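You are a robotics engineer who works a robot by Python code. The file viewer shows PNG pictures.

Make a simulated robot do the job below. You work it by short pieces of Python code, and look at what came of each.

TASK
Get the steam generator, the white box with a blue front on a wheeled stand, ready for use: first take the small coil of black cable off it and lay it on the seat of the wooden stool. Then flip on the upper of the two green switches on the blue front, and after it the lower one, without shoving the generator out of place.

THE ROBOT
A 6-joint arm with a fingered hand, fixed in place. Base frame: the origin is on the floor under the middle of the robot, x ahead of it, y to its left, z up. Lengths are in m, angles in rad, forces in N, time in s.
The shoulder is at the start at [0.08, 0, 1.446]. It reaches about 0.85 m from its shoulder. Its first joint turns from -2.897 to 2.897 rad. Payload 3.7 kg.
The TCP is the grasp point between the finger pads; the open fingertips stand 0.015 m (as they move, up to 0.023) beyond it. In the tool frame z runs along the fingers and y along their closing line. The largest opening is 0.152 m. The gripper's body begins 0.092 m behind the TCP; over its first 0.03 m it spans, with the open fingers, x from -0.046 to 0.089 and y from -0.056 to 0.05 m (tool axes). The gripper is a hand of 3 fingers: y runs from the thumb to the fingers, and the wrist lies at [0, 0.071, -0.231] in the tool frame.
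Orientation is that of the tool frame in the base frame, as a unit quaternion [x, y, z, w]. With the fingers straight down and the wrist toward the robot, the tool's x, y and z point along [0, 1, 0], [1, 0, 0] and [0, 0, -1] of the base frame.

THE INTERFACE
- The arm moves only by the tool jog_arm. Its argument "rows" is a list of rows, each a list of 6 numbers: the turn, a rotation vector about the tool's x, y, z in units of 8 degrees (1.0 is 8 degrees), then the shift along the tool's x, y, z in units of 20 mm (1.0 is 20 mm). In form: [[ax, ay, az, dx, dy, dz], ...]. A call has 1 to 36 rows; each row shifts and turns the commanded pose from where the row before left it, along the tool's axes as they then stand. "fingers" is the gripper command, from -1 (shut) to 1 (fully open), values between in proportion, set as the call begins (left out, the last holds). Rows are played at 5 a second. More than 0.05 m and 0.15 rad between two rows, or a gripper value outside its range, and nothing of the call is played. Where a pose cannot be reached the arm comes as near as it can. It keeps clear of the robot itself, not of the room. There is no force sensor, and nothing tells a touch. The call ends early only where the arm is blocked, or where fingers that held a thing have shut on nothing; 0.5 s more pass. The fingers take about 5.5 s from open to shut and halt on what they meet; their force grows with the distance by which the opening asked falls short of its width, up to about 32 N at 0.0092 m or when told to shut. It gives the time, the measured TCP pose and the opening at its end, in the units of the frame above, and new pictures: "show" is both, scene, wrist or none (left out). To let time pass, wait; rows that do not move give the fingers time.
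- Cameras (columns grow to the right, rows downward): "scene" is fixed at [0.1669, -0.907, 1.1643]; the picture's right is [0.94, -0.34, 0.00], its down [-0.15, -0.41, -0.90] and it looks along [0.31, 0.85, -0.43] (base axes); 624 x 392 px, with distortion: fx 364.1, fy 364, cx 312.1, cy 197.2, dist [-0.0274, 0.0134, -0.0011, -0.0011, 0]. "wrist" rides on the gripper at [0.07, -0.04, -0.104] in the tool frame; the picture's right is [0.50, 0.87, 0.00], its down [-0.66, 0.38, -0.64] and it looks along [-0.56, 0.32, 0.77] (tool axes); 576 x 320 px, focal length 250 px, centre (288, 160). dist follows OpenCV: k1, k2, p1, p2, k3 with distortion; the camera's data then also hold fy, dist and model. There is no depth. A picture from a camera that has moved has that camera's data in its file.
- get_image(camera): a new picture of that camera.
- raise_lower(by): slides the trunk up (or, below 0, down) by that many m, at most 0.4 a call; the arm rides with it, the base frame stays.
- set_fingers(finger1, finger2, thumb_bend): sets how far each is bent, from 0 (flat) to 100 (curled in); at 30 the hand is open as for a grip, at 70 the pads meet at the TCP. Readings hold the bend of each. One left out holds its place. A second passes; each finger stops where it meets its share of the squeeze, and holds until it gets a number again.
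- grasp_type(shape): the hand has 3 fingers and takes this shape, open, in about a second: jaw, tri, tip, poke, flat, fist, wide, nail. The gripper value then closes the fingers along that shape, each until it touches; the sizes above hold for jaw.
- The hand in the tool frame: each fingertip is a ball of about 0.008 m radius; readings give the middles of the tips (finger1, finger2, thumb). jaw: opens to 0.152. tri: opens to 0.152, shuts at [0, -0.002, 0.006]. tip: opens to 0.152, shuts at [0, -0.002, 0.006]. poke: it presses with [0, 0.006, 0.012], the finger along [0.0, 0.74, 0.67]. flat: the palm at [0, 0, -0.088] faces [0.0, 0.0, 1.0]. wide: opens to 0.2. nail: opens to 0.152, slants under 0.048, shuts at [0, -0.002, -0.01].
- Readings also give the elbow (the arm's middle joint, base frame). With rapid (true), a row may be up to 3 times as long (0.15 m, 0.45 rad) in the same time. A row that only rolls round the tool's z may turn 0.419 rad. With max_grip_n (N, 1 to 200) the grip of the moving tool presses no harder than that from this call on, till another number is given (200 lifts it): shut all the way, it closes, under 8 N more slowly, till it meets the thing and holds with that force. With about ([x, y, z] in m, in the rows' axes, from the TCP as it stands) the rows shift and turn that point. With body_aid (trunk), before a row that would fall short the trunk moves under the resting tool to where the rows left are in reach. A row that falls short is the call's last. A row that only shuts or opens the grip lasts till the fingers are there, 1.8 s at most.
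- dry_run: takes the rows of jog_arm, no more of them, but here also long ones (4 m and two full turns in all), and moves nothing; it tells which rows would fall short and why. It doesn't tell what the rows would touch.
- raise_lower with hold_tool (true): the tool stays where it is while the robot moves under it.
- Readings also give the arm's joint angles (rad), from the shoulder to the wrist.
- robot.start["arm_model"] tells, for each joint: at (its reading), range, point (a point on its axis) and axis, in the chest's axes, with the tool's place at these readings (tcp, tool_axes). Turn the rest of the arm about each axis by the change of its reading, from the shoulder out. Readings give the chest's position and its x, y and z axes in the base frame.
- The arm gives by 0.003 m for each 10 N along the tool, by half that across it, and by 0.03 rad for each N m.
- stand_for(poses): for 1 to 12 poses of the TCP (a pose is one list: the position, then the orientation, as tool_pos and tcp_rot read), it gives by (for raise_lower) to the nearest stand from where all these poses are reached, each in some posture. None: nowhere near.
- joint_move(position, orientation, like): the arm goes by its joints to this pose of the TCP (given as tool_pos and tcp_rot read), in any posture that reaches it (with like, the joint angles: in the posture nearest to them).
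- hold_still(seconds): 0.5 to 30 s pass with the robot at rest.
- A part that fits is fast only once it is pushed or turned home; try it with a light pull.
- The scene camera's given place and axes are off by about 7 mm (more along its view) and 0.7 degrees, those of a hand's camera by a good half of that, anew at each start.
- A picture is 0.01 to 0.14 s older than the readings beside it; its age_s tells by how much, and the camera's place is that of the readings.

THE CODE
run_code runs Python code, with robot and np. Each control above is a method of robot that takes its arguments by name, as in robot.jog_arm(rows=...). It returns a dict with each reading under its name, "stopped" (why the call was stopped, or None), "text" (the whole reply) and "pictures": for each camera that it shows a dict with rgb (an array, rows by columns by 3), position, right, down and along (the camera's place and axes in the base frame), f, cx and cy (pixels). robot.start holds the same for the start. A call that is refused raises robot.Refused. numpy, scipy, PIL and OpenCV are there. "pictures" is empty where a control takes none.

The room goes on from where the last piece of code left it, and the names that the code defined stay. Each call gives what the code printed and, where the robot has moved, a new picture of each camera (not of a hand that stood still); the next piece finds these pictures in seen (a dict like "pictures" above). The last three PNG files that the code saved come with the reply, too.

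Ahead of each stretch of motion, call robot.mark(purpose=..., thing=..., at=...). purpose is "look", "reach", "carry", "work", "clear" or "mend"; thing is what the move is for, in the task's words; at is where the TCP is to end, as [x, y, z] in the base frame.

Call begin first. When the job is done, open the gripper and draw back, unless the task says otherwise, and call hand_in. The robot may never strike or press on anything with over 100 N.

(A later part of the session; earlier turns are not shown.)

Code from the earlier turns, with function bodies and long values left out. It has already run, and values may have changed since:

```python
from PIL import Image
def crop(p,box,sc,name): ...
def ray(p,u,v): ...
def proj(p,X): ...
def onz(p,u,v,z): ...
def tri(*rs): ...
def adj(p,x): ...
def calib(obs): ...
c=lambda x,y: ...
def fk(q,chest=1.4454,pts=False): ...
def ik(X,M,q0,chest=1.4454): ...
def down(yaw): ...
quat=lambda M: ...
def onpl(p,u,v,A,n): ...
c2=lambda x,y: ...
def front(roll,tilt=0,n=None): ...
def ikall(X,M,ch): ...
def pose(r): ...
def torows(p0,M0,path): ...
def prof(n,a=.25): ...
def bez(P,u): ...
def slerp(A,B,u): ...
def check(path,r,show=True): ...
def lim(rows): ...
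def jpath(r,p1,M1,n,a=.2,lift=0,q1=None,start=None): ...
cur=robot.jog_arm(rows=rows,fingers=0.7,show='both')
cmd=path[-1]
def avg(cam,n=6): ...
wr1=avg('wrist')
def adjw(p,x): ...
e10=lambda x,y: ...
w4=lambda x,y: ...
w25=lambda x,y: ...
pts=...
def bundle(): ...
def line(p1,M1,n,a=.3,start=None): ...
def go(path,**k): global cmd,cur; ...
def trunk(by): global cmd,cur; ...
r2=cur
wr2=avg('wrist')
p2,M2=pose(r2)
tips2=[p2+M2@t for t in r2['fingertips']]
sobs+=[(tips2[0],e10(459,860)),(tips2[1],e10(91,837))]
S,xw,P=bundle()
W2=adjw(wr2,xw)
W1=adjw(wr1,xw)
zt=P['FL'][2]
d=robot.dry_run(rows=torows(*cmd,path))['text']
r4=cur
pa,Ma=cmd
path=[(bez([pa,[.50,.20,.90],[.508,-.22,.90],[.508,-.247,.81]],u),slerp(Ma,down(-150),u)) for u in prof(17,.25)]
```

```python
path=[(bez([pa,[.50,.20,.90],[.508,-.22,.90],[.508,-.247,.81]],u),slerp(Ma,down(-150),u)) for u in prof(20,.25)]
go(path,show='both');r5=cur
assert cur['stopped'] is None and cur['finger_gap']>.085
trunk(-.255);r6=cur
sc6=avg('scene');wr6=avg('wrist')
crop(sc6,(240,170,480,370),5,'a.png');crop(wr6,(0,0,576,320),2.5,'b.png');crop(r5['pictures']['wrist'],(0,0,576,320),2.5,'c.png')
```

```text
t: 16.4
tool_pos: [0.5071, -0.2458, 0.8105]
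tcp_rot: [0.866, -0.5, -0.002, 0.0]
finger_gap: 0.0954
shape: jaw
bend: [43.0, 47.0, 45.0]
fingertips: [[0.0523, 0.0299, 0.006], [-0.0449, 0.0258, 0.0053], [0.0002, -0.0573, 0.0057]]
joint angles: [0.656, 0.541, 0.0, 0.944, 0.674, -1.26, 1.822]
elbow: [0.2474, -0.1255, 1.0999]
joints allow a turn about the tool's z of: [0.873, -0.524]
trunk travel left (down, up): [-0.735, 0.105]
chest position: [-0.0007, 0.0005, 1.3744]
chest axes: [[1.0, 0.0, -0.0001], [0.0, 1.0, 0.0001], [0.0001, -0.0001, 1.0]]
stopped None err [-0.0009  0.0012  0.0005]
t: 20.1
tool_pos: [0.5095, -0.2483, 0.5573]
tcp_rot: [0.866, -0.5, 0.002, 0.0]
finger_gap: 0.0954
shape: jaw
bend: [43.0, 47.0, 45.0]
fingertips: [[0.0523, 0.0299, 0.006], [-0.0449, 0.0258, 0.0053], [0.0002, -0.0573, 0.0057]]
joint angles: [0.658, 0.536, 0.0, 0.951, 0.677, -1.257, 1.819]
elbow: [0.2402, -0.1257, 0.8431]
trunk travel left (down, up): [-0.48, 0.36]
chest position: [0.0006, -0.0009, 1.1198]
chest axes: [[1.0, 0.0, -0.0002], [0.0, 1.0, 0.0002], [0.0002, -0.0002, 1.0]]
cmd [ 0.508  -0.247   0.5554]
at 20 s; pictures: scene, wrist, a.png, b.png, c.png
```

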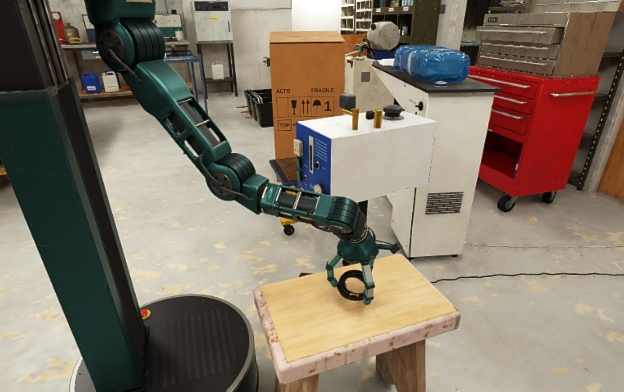

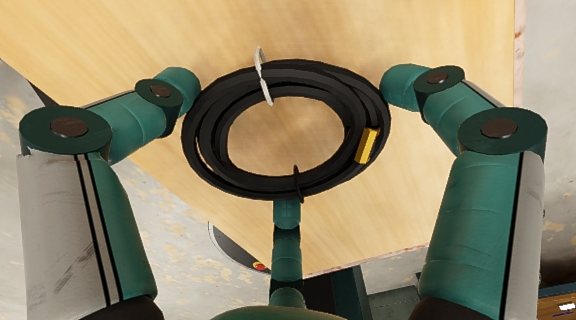

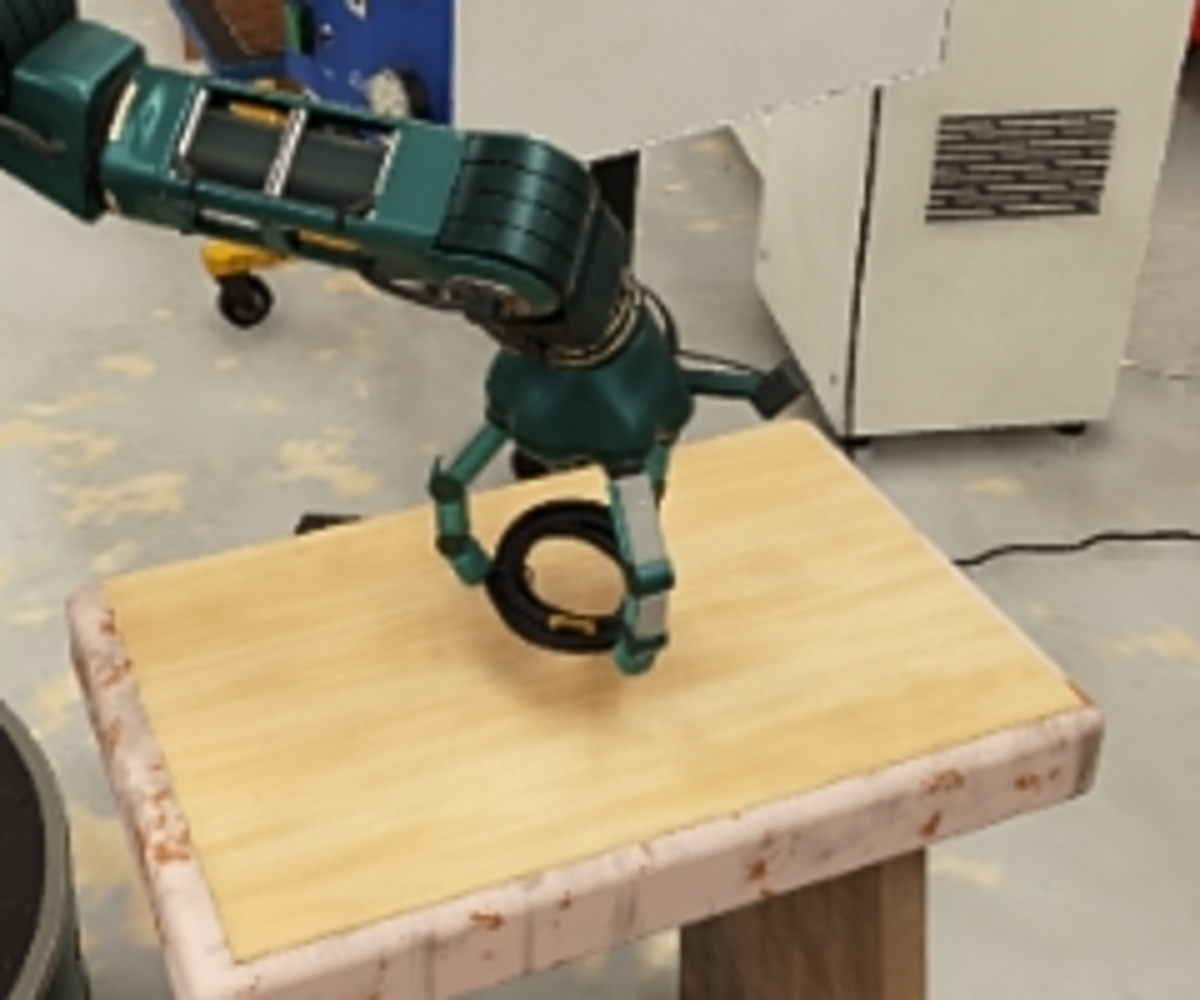

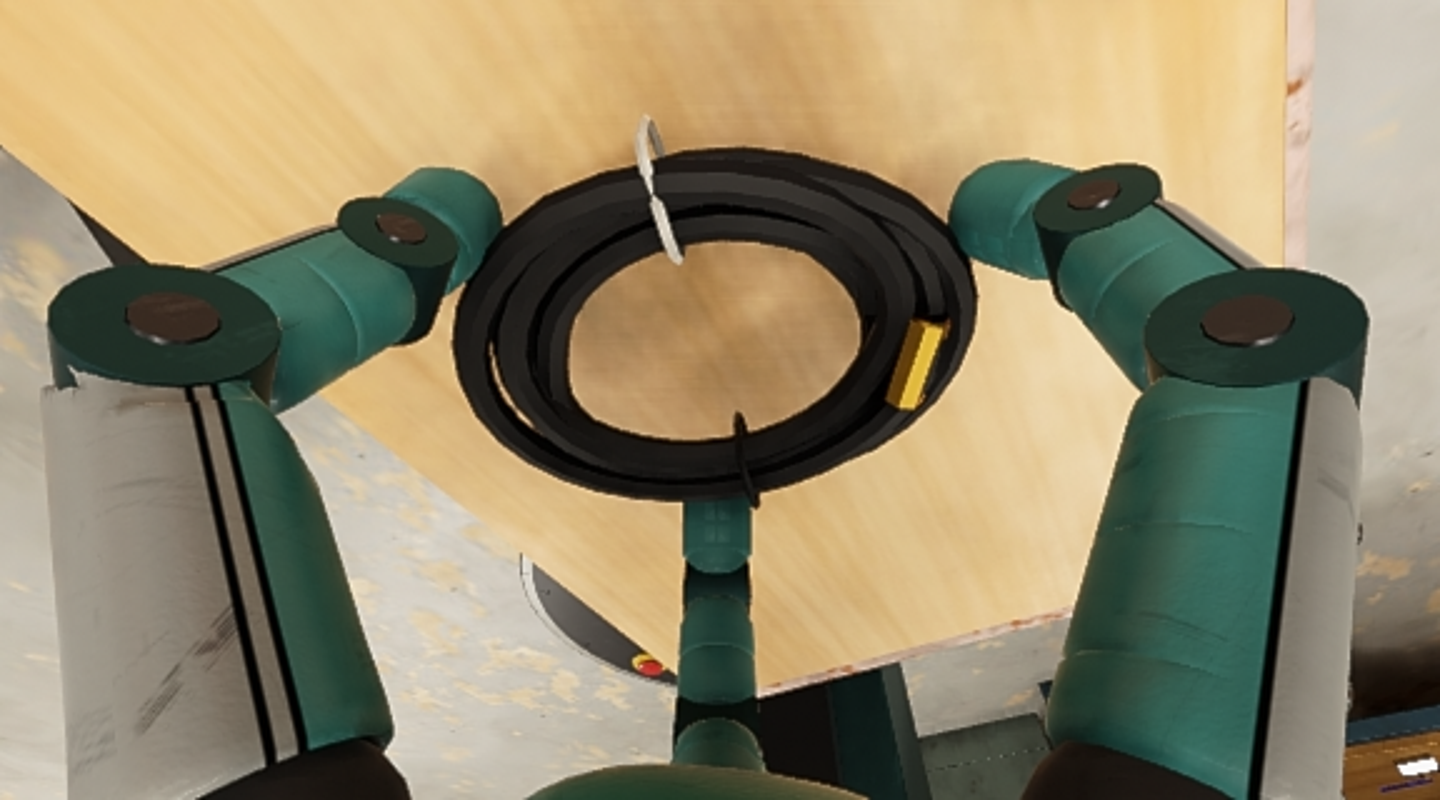

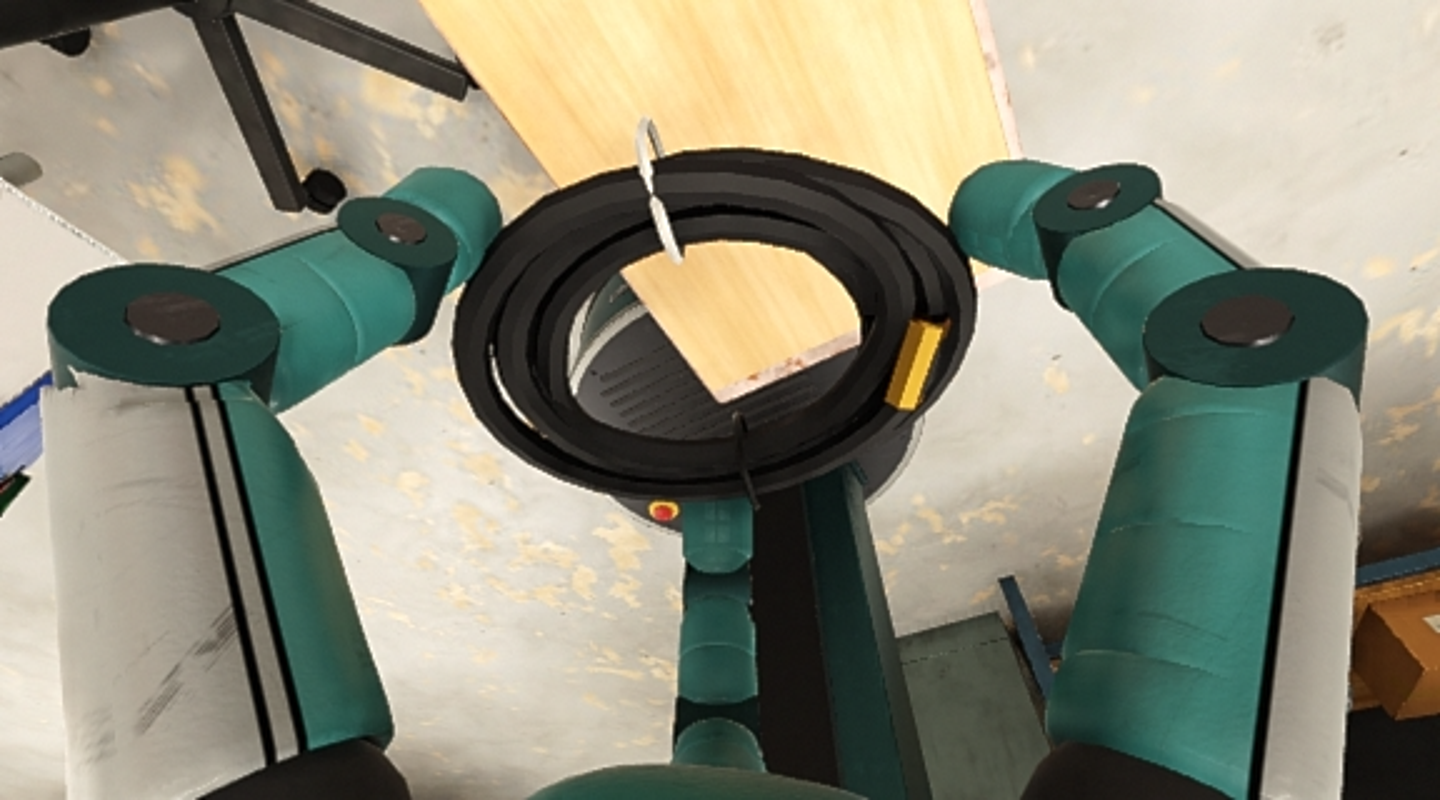

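```python
wr5=r5['pictures']['wrist'];p6,M6=pose(r6);tips6=[p6+M6@t for t in r6['fingertips']]
e5=lambda x,y:np.array((240+x/5-.5,170+y/5-.5))
sobs+=[(tips6[0],e5(633,655)),(tips6[1],e5(472,568))]
pts['A'].append((wr5,w25(714,392)))
wr4=r4['pictures']['wrist'];pts['FR']=[('s',e10(405,992)),(wr4,(532,59.5))]
S,xw,P=bundle();W5=adjw(wr5,xw);W6=adjw(wr6,xw)
for z in(.495,.5,.505,.51):
    print(z)
    for W,L,Rr in[(W6,[(0,145),(320,414),(660,672)],[(1285,0),(1283,250)]),(W5,[(418,0),(555,184),(705,380)],[(969,0),(1010,155)])]:
        a=np.array([onz(W,*w25(*u),z) for u in L]);b=np.array([onz(W,*w25(*u),z) for u in Rr])
        print('  ',a[:,1],b[:,1],'width',np.polyval(np.polyfit(a[:,0],a[:,1],1),b[:,0].mean())-b[:,1].mean())
```

```text
[-0.0032  0.0066  0.0095 -0.0018  0.0043 -0.0059 -0.0018  0.0096  0.0013
 -0.0009  0.0015  0.0038] [-0.4  0.8  1.2 -0.3  0.7 -1.  -0.4  1.9  0.3 -0.3  0.5  1.3 -0.   1.
 -0.2  0.2 -0.   0.3 -0.1 -0.5  1.1 -0.5  0.6  0.2 -0.4 -0.   0.4 -0.2
  0.1 -0.   1.6 -0.6 -0.2  1.5  0.2  1.1 -1.7 -0.6  1.2 -0.3 -0.6 -0.
  1.  -0.6 -0.6  0.3 -0.7 -0.1  0.8 -0.5 -0.5 -0.5 -0.2  0.1  0.2  0.3
 -0.1  0.1  0.2  0.2  0.   0.4  0.9 -0.9 -0.6  0.7  1.1  0.4 -0.7 -0.2
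 -1.6 -0.1  0.2 -0.5]
{'FL': array([0.5351, 0.3292, 0.8319]), 'A': array([ 0.2877, -0.1183,  0.5097]), 'B': array([ 0.7236, -0.115 ,  0.5099]), 'C': array([ 0.7325, -0.3749,  0.5057]), 'gold': array([0.5965, 0.2136, 0.8489]), 'tie': array([0.6365, 0.2616, 0.8454]), 'FR': array([0.5679, 0.0889, 0.8336])}
0.495
   [-0.1015 -0.094  -0.0942] [-0.385  -0.3853] width 0.2890120356802444
   [-0.1119 -0.111  -0.1126] [-0.3836 -0.3838] width 0.27169090602954377
0.5
   [-0.1071 -0.0999 -0.1   ] [-0.3819 -0.3822] width 0.2801918826461143
   [-0.114  -0.1131 -0.1147] [-0.3824 -0.3826] width 0.26843680257703606
0.505
   [-0.1127 -0.1057 -0.1058] [-0.3789 -0.3791] width 0.27137172961198414
   [-0.1161 -0.1152 -0.1168] [-0.3813 -0.3815] width 0.2651826991245285
0.51
   [-0.1183 -0.1115 -0.1116] [-0.3758 -0.3761] width 0.262551576577854
   [-0.1181 -0.1173 -0.1188] [-0.3801 -0.3803] width 0.26192859567202104
at 20 s; pictures: none, as the robot has not moved
```

```python
path=line([.508,-.247,.5255],cmd[1],6)
d=robot.dry_run(rows=torows(*cmd,path))['text'];print(d);assert d.startswith('every')
robot.mark(purpose='carry',thing='small coil of black cable',at=[.508,-.247,.526])
go(path,show='both');r7=cur
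crop(cur['pictures']['scene'],(290,220,430,340),8,'a.png');crop(cur['pictures']['wrist'],(0,0,576,320),2.5,'b.png')
```

```text
every row is in reach
fingertips at the last pose, as now bent (base frame): [[0.507, -0.307, 0.521], [0.462, -0.221, 0.521], [0.557, -0.219, 0.521]]
t: 21.8
tool_pos: [0.5073, -0.2478, 0.5277]
tcp_rot: [0.866, -0.5, 0.002, 0.0]
finger_gap: 0.0953
shape: jaw
bend: [43.0, 47.0, 45.0]
fingertips: [[0.0523, 0.0299, 0.006], [-0.0449, 0.0258, 0.0053], [0.0002, -0.0573, 0.0057]]
joint angles: [0.66, 0.576, 0.0, 0.757, 0.716, -1.141, 1.714]
elbow: [0.2496, -0.1339, 0.8517]
joints allow a turn about the tool's z of: [0.873, -0.349]
trunk travel left (down, up): [-0.48, 0.36]
chest position: [0.0005, -0.0008, 1.1198]
chest axes: [[1.0, 0.0, -0.0001], [0.0, 1.0, 0.0001], [0.0001, -0.0001, 1.0]]
stopped None err [-0.0007 -0.0008  0.0022]
at 22 s; pictures: scene, wrist, a.png, b.png
```

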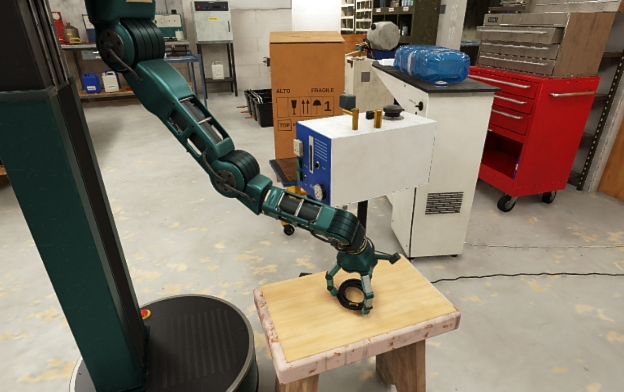

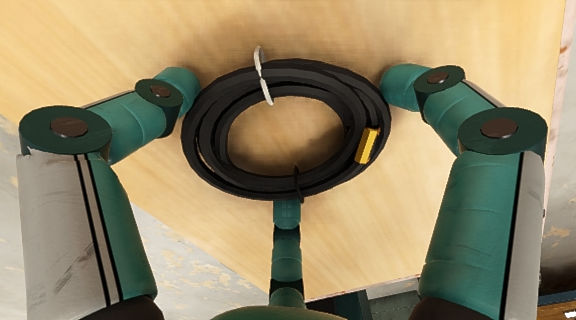

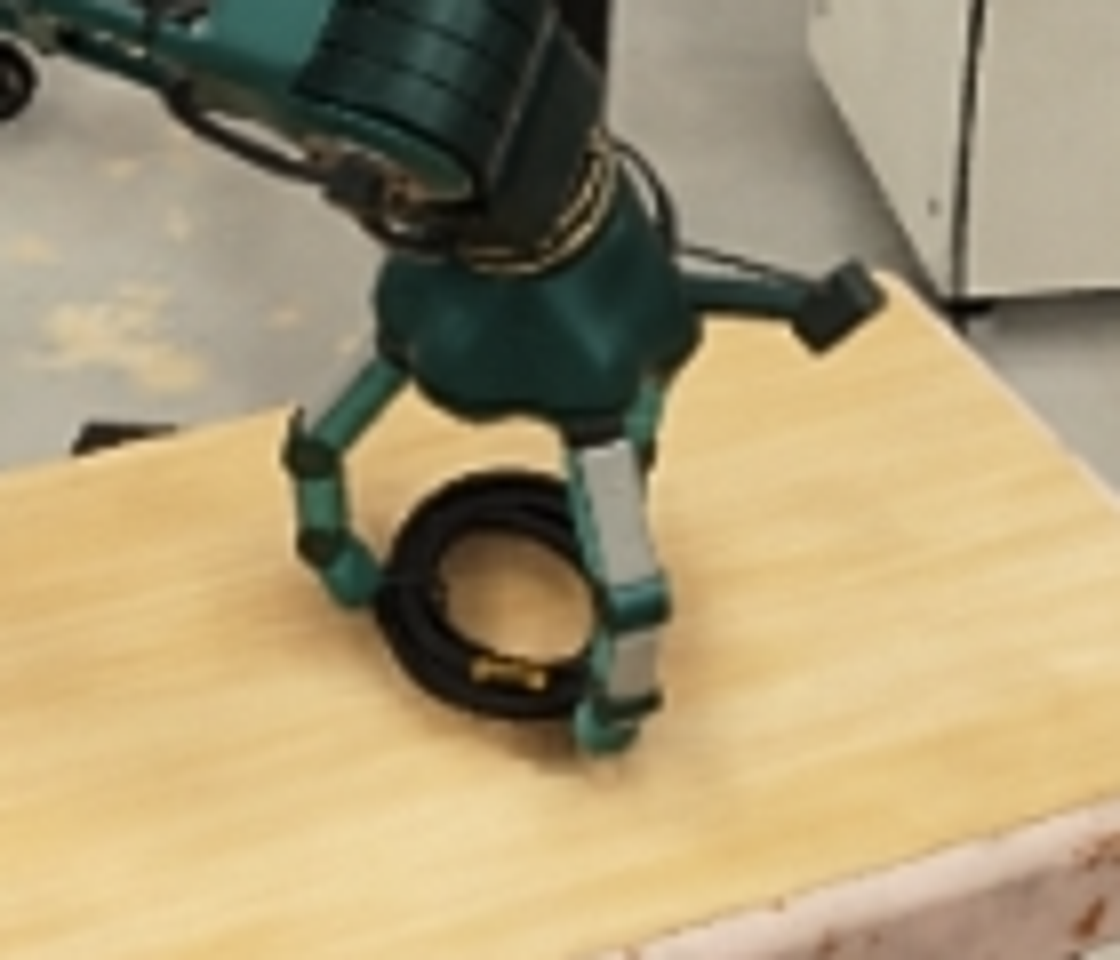

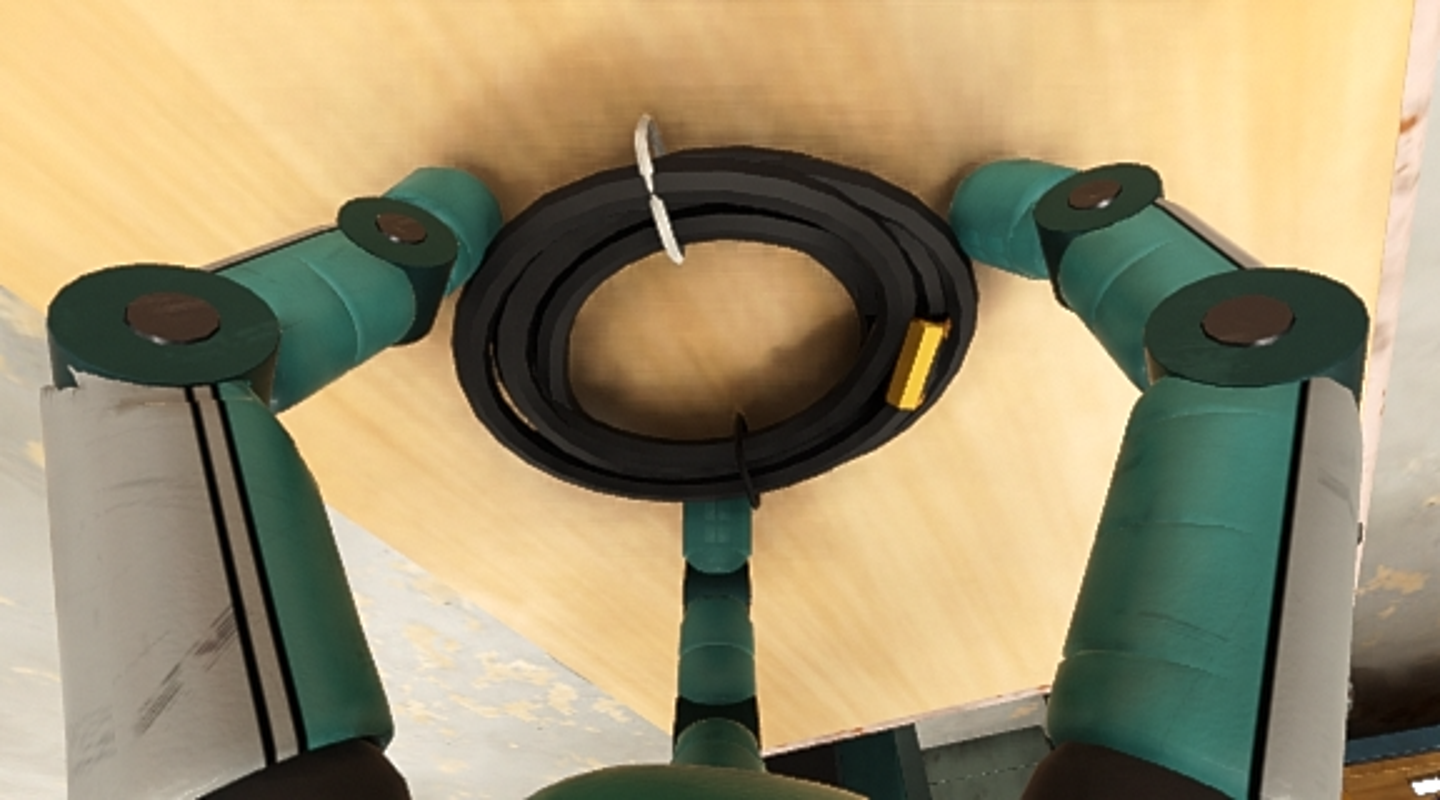

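```python
robot.mark(purpose='clear',thing='small coil of black cable',at=[.50,-.235,.60])
go([cmd],fingers=0.62,show='wrist');r8=cur
assert cur['finger_gap']>.113
pa,Ma=cmd
path=[(bez([pa,pa+[0,0,.05],[.50,-.235,.60]],u),Ma) for u in prof(6,.3)]
go(path)
robot.mark(purpose='reach',thing='upper green switch',at=[.45,.29,.68])
cur=robot.grasp_type(shape='poke');print(cur['text']);r9=cur
sc9=avg('scene');wr9=avg('wrist')
crop(sc9,(290,200,430,330),8,'a.png');crop(wr9,(0,0,576,320),2.5,'b.png')
```

```text
t: 23.3
tool_pos: [0.5075, -0.2479, 0.5282]
tcp_rot: [0.866, -0.5, 0.002, 0.0]
finger_gap: 0.1221
shape: jaw
bend: [38.0, 38.0, 38.0]
fingertips: [[0.0611, 0.0344, 0.0063], [-0.0606, 0.0353, 0.0055], [-0.0007, -0.0703, 0.006]]
joint angles: [0.66, 0.576, 0.0, 0.761, 0.716, -1.143, 1.714]
elbow: [0.2496, -0.1339, 0.8517]
joints allow a turn about the tool's z of: [0.873, -0.349]
trunk travel left (down, up): [-0.48, 0.36]
chest position: [0.0004, -0.0008, 1.1198]
chest axes: [[1.0, 0.0, 0.0], [0.0, 1.0, 0.0001], [0.0, -0.0001, 1.0]]
stopped None err [-0.0005 -0.0009  0.0027]
t: 24.8
tool_pos: [0.4987, -0.2352, 0.6007]
tcp_rot: [0.866, -0.5, 0.004, -0.001]
finger_gap: 0.1221
shape: jaw
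bend: [38.0, 38.0, 38.0]
fingertips: [[0.0611, 0.0344, 0.0063], [-0.0606, 0.0353, 0.0055], [-0.0007, -0.0703, 0.006]]
joint angles: [0.649, 0.463, 0.0, 1.244, 0.644, -1.424, 1.965]
elbow: [0.2292, -0.1106, 0.8262]
joints allow a turn about the tool's z of: [0.873, -1.222]
trunk travel left (down, up): [-0.48, 0.36]
chest position: [0.0004, -0.0007, 1.1198]
chest axes: [[1.0, 0.0, 0.0], [0.0, 1.0, 0.0], [0.0, 0.0, 1.0]]
stopped None err [-0.0013 -0.0002  0.0007]
t: 26.4
tool_pos: [0.4987, -0.2355, 0.6004]
tcp_rot: [0.866, -0.5, 0.002, 0.0]
finger_gap: 0.0
shape: poke
bend: [77.0, 78.0, 94.0]
fingertips: [[0.0159, 0.0094, -0.0316], [-0.0164, 0.0086, -0.0316], [0.0004, 0.006, 0.0037]]
joint angles: [0.649, 0.464, 0.0, 1.241, 0.644, -1.424, 1.963]
elbow: [0.2251, -0.1103, 0.8309]
trunk travel left (down, up): [-0.48, 0.36]
chest position: [0.0004, -0.0008, 1.1198]
chest axes: [[1.0, 0.0, 0.0], [0.0, 1.0, 0.0001], [0.0, -0.0001, 1.0]]
at 26 s; pictures: scene, wrist, a.png, b.png
```

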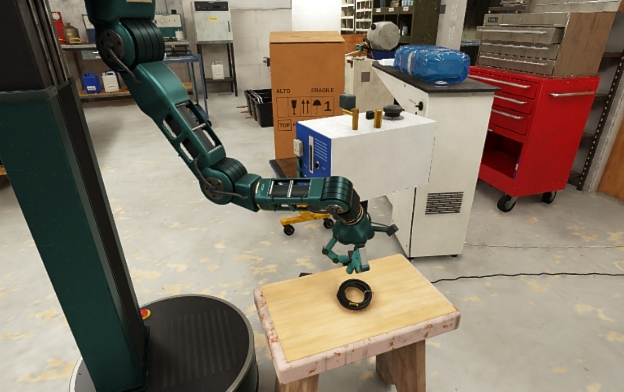

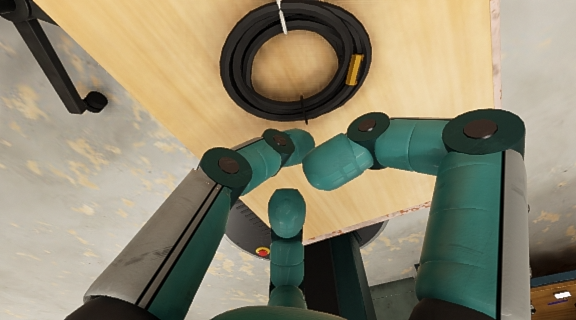

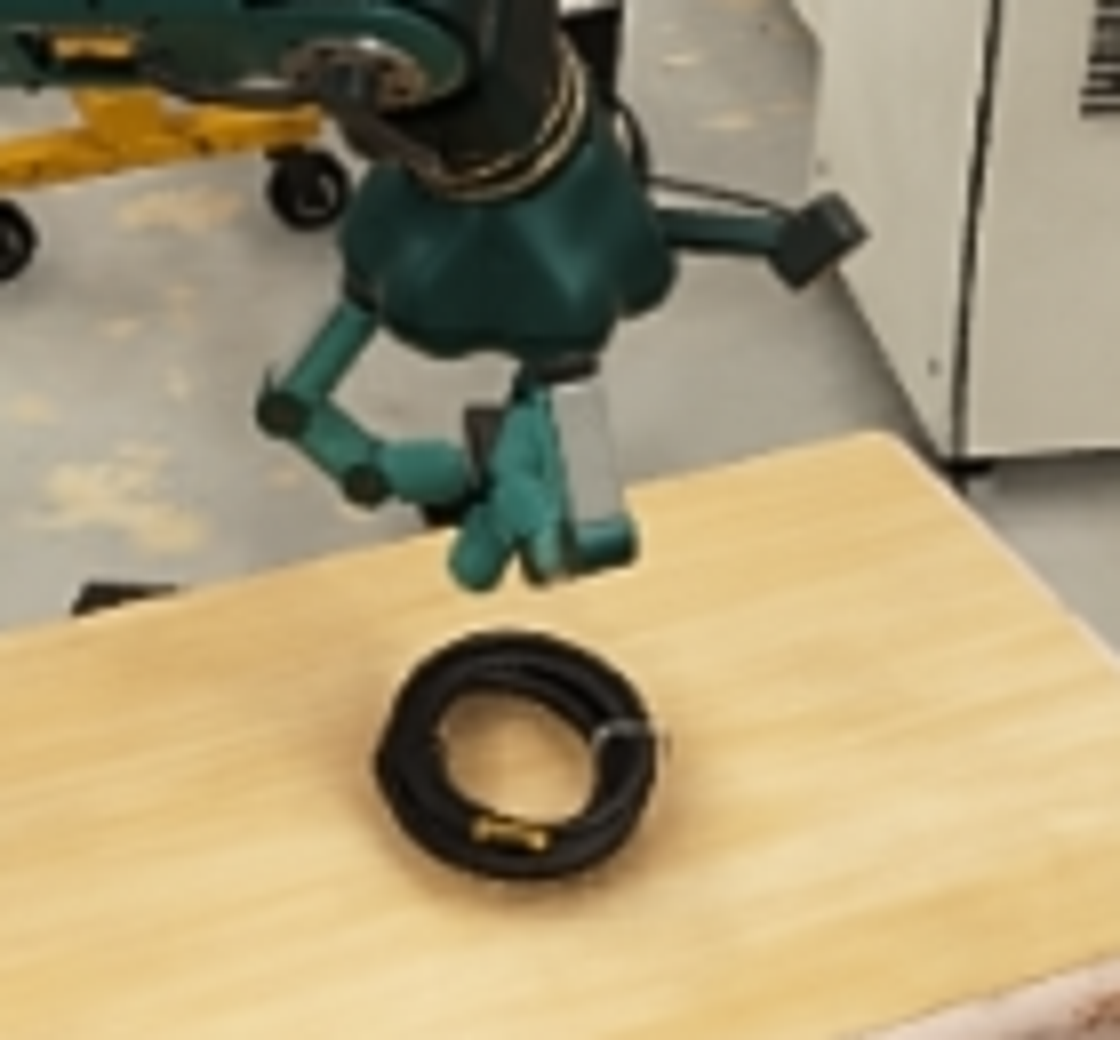

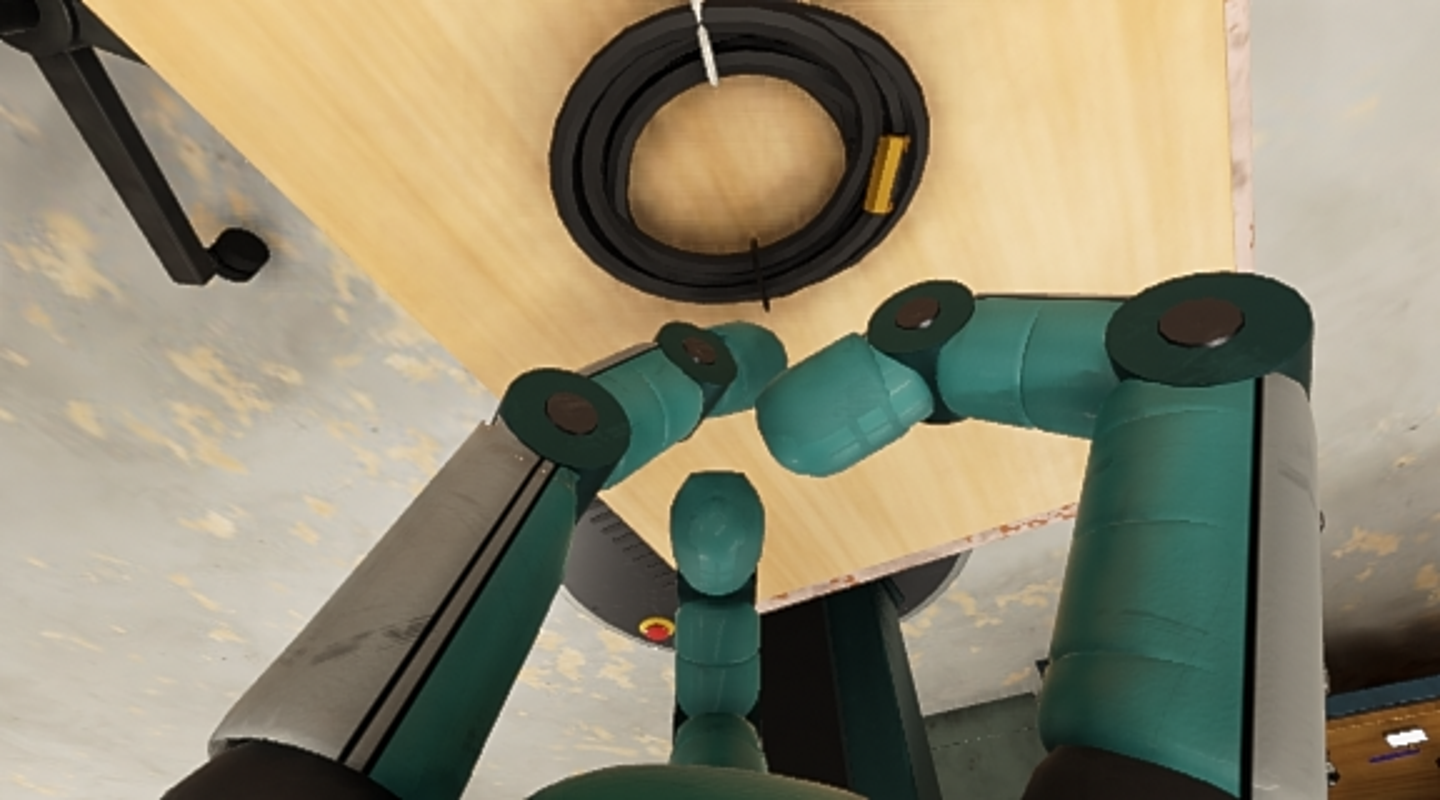

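```python
FL,FR=P['FL'].copy(),P['FR'].copy();side=(FL-FR);side[2]=0;side/=np.linalg.norm(side);nrm=np.array([side[1],-side[0],0]);print(nrm,np.degrees(np.arctan2(nrm[1],nrm[0])))
def loc(X):return np.array([-(X-FL)@nrm,-(X-FL)@side,X[2]])   # out of the panel, from its left edge, height
def glob(o,t,z):return np.r_[(FL-o*nrm-t*side)[:2],z]
for u in[(160,650),(170,750),(165,800),(172,900)]:print(loc(onpl(S,*c2(*u),FL-nrm*.01,nrm)))
TIP=np.array([.0002,.006,.004])
MP=front(30,10)
pre=glob(.085,.04,.68)-MP@TIP;print(pre)
path=jpath(cur,pre,MP,24,q1=[-.8,-.1,0,1.7,.1,-.9,.8],start=cmd)
print(lim(torows(*cmd,path)))
HP=np.array([TIP,[.06,.035,-.05],[-.06,.035,-.05],[0,-.04,-.04],[.085,-.05,-.115]])
q=cur['joint angles']
for p,M in path:
    q,e=ik(p,M,q,1.12);print(p.round(3),q.round(2),'min out',min(loc(p+M@h)[0] for h in HP).round(3),loc(p).round(3))
print(robot.dry_run(rows=torows(*cmd,path))['text'])
```

```text
[0.9908 0.1351 0.    ] 7.766242681818211
[0.01   0.0361 0.7047]
[0.01   0.0416 0.6743]
[0.01   0.0372 0.6563]
[0.01   0.0406 0.6242]
[0.451  0.2799 0.6754]
end [-0.87 -0.12  0.    1.8  -0.2  -0.85  0.99] 1.4403956714170202e-09
(np.float64(0.13964640269970646), np.float64(0.03455685610197371))
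[ 0.501 -0.233  0.599] [ 0.64  0.47  0.    1.24  0.64 -1.42  1.96] min out 0.03 [0.109 0.552 0.599]
[ 0.505 -0.226  0.597] [ 0.61  0.46  0.    1.25  0.62 -1.41  1.94] min out 0.024 [0.104 0.546 0.597]
[ 0.512 -0.214  0.593] [ 0.57  0.44  0.    1.26  0.6  -1.39  1.92] min out 0.014 [0.097 0.535 0.593]
[ 0.52  -0.197  0.588] [ 0.51  0.42  0.    1.28  0.57 -1.37  1.88] min out 0.001 [0.086 0.519 0.588]
[ 0.53  -0.175  0.584] [ 0.44  0.39  0.    1.31  0.53 -1.34  1.83] min out -0.013 [0.073 0.499 0.584]
[ 0.539 -0.151  0.58 ] [ 0.36  0.36  0.    1.34  0.48 -1.31  1.78] min out -0.025 [0.061 0.476 0.58 ]
[ 0.547 -0.126  0.578] [ 0.28  0.33  0.    1.37  0.44 -1.28  1.73] min out -0.033 [0.05  0.453 0.578]
[ 0.554 -0.101  0.577] [ 0.2   0.3   0.    1.4   0.4  -1.26  1.68] min out -0.037 [0.04  0.429 0.577]
[ 0.559 -0.075  0.577] [ 0.12  0.27  0.    1.43  0.35 -1.23  1.63] min out -0.038 [0.031 0.404 0.577]
[ 0.563 -0.048  0.579] [ 0.05  0.23  0.    1.46  0.31 -1.2   1.58] min out -0.036 [0.024 0.378 0.579]
[ 0.565 -0.021  0.582] [-0.03  0.2   0.    1.49  0.27 -1.17  1.53] min out -0.029 [0.018 0.351 0.582]
[0.565 0.007 0.586] [-0.11  0.17  0.    1.52  0.22 -1.14  1.48] min out -0.02 [0.014 0.324 0.586]
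[0.564 0.035 0.591] [-0.19  0.14  0.    1.55  0.18 -1.11  1.43] min out -0.007 [0.011 0.295 0.591]
[0.56  0.064 0.598] [-0.27  0.11  0.    1.58  0.14 -1.08  1.38] min out -0.001 [0.011 0.266 0.598]
[0.554 0.094 0.606] [-0.35  0.08  0.    1.61  0.09 -1.05  1.33] min out 0.006 [0.013 0.236 0.606]
[0.546 0.123 0.614] [-0.43  0.05  0.    1.64  0.05 -1.02  1.28] min out 0.014 [0.017 0.206 0.614]
[0.535 0.153 0.624] [-0.51  0.02  0.    1.66  0.   -0.99  1.23] min out 0.02 [0.024 0.175 0.624]
[0.522 0.182 0.634] [-0.59 -0.01  0.    1.69 -0.04 -0.96  1.18] min out 0.029 [0.033 0.144 0.634]
[0.506 0.21  0.645] [-0.66 -0.04  0.    1.72 -0.08 -0.93  1.13] min out 0.04 [0.045 0.114 0.645]
[0.488 0.236 0.655] [-0.74 -0.07  0.    1.75 -0.12 -0.9   1.08] min out 0.054 [0.059 0.086 0.655]
[0.473 0.256 0.664] [-0.8  -0.09  0.    1.77 -0.16 -0.88  1.04] min out 0.067 [0.072 0.064 0.664]
[0.461 0.269 0.67 ] [-0.84 -0.11  0.    1.79 -0.18 -0.86  1.01] min out 0.076 [0.081 0.049 0.67 ]
[0.454 0.277 0.674] [-0.86 -0.12  0.    1.8  -0.19 -0.86  1.  ] min out 0.083 [0.088 0.04  0.674]
[0.451 0.28  0.675] [-0.87 -0.12  0.    1.8  -0.2  -0.85  0.99] min out 0.085 [0.09  0.038 0.675]
every row is in reach
fingertips at the last pose, as now bent (base frame): [[0.421, 0.282, 0.697], [0.425, 0.255, 0.681], [0.456, 0.277, 0.681]]
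at 26 s; pictures: scene, wrist
```

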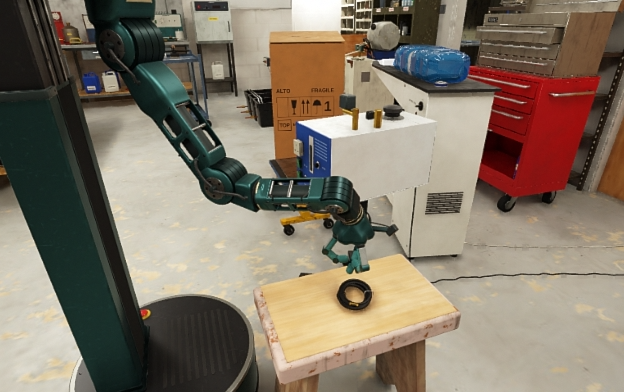

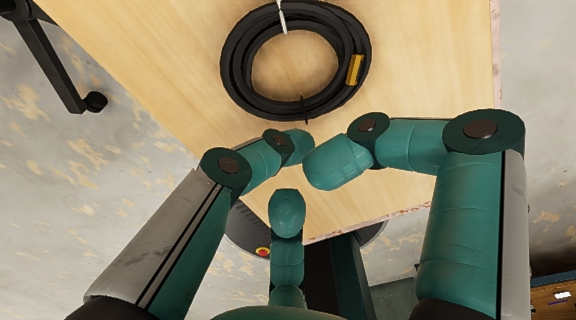

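```python
jp=path;us=prof(24,.2);pa=cmd[0]
path=[(bez([pa,(pa+pre)/2+[.005,-.04,-.01],pre],u),j[1]) for u,j in zip(us,jp)]
print(lim(torows(*cmd,path)))
q=cur['joint angles']
for p,M in path:
    q,e=ik(p,M,q,1.12);PP=fk(q,1.12,True)[2];print(p.round(3),q.round(2),'min out',min(loc(p+M@h)[0] for h in HP).round(3),'elbow',PP[3].round(2),'wrist',PP[5].round(2))
print(robot.dry_run(rows=torows(*cmd,path))['text'])
```

```text
(np.float64(0.13964640269970646), np.float64(0.030122115459356655))
[ 0.5   -0.233  0.6  ] [ 0.64  0.46  0.    1.25  0.64 -1.42  1.96] min out 0.032 elbow [ 0.23 -0.11  0.83] wrist [ 0.44 -0.27  0.83]
[ 0.499 -0.226  0.601] [ 0.62  0.44  0.    1.29  0.62 -1.44  1.96] min out 0.03 elbow [ 0.22 -0.1   0.83] wrist [ 0.44 -0.26  0.83]
[ 0.498 -0.214  0.603] [ 0.59  0.4   0.    1.36  0.6  -1.45  1.94] min out 0.027 elbow [ 0.22 -0.09  0.82] wrist [ 0.44 -0.24  0.83]
[ 0.497 -0.197  0.605] [ 0.54  0.35  0.    1.45  0.57 -1.47  1.91] min out 0.024 elbow [ 0.21 -0.08  0.81] wrist [ 0.43 -0.21  0.84]
[ 0.495 -0.175  0.608] [ 0.48  0.29  0.    1.55  0.53 -1.49  1.88] min out 0.022 elbow [ 0.2  -0.06  0.8 ] wrist [ 0.43 -0.18  0.84]
[ 0.492 -0.151  0.611] [ 0.4   0.23  0.    1.65  0.49 -1.49  1.83] min out 0.022 elbow [ 0.18 -0.04  0.8 ] wrist [ 0.42 -0.15  0.84]
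[ 0.49  -0.126  0.614] [ 0.33  0.17  0.    1.73  0.44 -1.49  1.78] min out 0.024 elbow [ 0.17 -0.03  0.79] wrist [ 0.41 -0.11  0.84]
[ 0.488 -0.101  0.618] [ 0.24  0.12  0.    1.8   0.4  -1.48  1.73] min out 0.028 elbow [ 0.15 -0.02  0.79] wrist [ 0.4  -0.08  0.84]
[ 0.485 -0.076  0.621] [ 0.16  0.07  0.    1.87  0.35 -1.46  1.69] min out 0.035 elbow [ 0.14 -0.01  0.78] wrist [ 0.39 -0.05  0.84]
[ 0.483 -0.05   0.625] [ 0.06  0.02  0.    1.92  0.3  -1.43  1.64] min out 0.044 elbow [ 0.12 -0.    0.78] wrist [ 0.38 -0.02  0.84]
[ 0.481 -0.024  0.629] [-0.03 -0.03  0.    1.96  0.25 -1.4   1.59] min out 0.055 elbow [0.11 0.   0.78] wrist [0.36 0.01 0.84]
[0.478 0.002 0.633] [-0.13 -0.07  0.    1.98  0.2  -1.35  1.55] min out 0.067 elbow [0.09 0.   0.78] wrist [0.35 0.04 0.83]
[0.475 0.029 0.637] [-0.23 -0.1   0.    2.    0.14 -1.31  1.51] min out 0.082 elbow [0.08 0.   0.78] wrist [0.33 0.06 0.83]
[0.473 0.057 0.641] [-0.33 -0.13  0.    2.01  0.09 -1.26  1.47] min out 0.087 elbow [ 0.07 -0.    0.78] wrist [0.32 0.08 0.82]
[0.47  0.085 0.645] [-0.43 -0.15  0.    2.    0.03 -1.21  1.43] min out 0.091 elbow [ 0.07 -0.01  0.78] wrist [0.3  0.1  0.82]
[0.467 0.113 0.649] [-0.53 -0.16  0.    1.99 -0.02 -1.16  1.39] min out 0.093 elbow [ 0.06 -0.01  0.78] wrist [0.29 0.12 0.81]
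[0.465 0.142 0.654] [-0.61 -0.17  0.    1.97 -0.07 -1.11  1.34] min out 0.091 elbow [ 0.06 -0.01  0.78] wrist [0.28 0.14 0.8 ]
[0.462 0.171 0.658] [-0.69 -0.17  0.    1.95 -0.11 -1.06  1.29] min out 0.09 elbow [ 0.06 -0.01  0.78] wrist [0.27 0.15 0.8 ]
[0.459 0.201 0.663] [-0.75 -0.16  0.    1.91 -0.15 -1.01  1.22] min out 0.088 elbow [ 0.06 -0.01  0.78] wrist [0.26 0.17 0.79]
[0.456 0.229 0.667] [-0.8  -0.15  0.    1.88 -0.18 -0.96  1.15] min out 0.087 elbow [ 0.07 -0.01  0.78] wrist [0.25 0.18 0.78]
[0.454 0.251 0.671] [-0.84 -0.14  0.    1.85 -0.19 -0.91  1.09] min out 0.086 elbow [ 0.07 -0.01  0.78] wrist [0.25 0.19 0.78]
[0.452 0.267 0.673] [-0.86 -0.13  0.    1.82 -0.19 -0.88  1.04] min out 0.085 elbow [ 0.07 -0.01  0.78] wrist [0.25 0.19 0.77]
[0.451 0.277 0.675] [-0.87 -0.12  0.    1.81 -0.2  -0.86  1.  ] min out 0.085 elbow [ 0.07 -0.01  0.78] wrist [0.25 0.2  0.77]
[0.451 0.28  0.675] [-0.87 -0.12  0.    1.8  -0.2  -0.85  0.99] min out 0.085 elbow [ 0.08 -0.01  0.78] wrist [0.25 0.2  0.77]
every row is in reach
fingertips at the last pose, as now bent (base frame): [[0.421, 0.282, 0.697], [0.425, 0.255, 0.681], [0.456, 0.278, 0.681]]
at 26 s; pictures: scene, wrist
```

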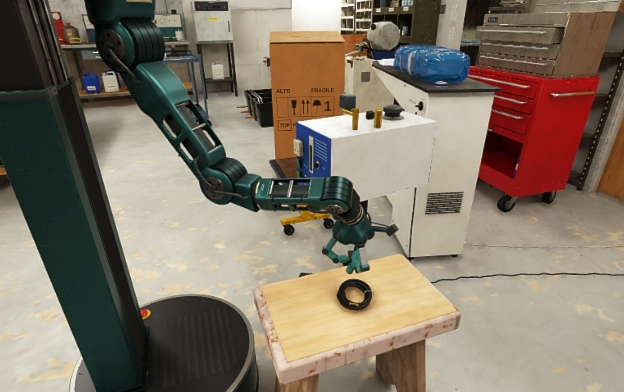

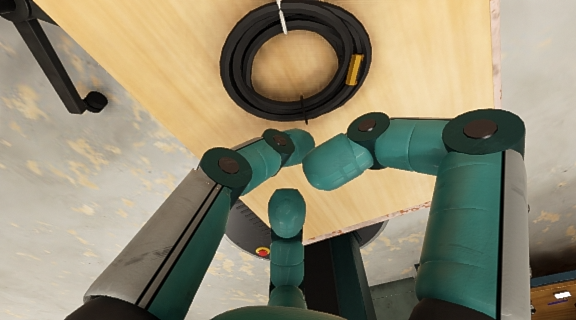

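```python
W1=adjw(wr1,xw)
E=tri(ray(S,144.5,313),ray(W1,*w25(750,435)));print(E)
for z in(E[0][2]-.01,):print(onz(W1,*w25(792,428),z),onz(W1,*w25(930,426),z),onz(S,149,327,z),onz(S,143,388,z))
```

```text
(array([-0.0741,  0.1947,  0.2483]), [0.004093071607165124, 0.004093071607165371])
[-0.0723  0.1215  0.2383] [-0.0691 -0.122   0.2383] [-0.0553  0.1268  0.2383] [-0.0612 -0.111   0.2383]
at 26 s; pictures: none, as the robot has not moved
```

```python
robot.mark(purpose='reach',thing='upper green switch',at=pre.tolist())
go(path);r10=cur
sc10=avg('scene');wr10=avg('wrist')
crop(sc10,(220,100,360,220),8,'a.png')
def upright(p,name,sc=2.5,box=(0,0,576,320),g=1):
    im=Image.fromarray((255*(p['rgb']/255.)**g).astype(np.uint8)).crop(box);im.resize((int(im.width*sc),int(im.height*sc)),Image.BICUBIC).rotate(90,expand=True).save(name)
crop(wr10,(0,0,576,320),2.5,'b.png')
```

```text
t: 31.6
tool_pos: [0.4515, 0.2794, 0.6754]
tcp_rot: [0.614, 0.448, 0.597, 0.258]
finger_gap: 0.0
shape: poke
bend: [78.0, 78.0, 90.0]
fingertips: [[0.0167, 0.0098, -0.0333], [-0.0165, 0.0101, -0.0346], [0.0011, 0.0006, 0.0062]]
joint angles: [-0.873, -0.122, 0.0, 1.806, -0.197, -0.862, 0.997]
elbow: [0.0763, -0.0054, 0.7784]
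joints allow a turn about the tool's z of: [0.873, -4.363]
trunk travel left (down, up): [-0.48, 0.36]
chest position: [0.0004, -0.0006, 1.1198]
chest axes: [[1.0, 0.0, 0.0], [0.0, 1.0, 0.0], [0.0, 0.0, 1.0]]
stopped None err [ 0.0005 -0.0005  0.    ]
at 32 s; pictures: scene, wrist, a.png, b.png
```

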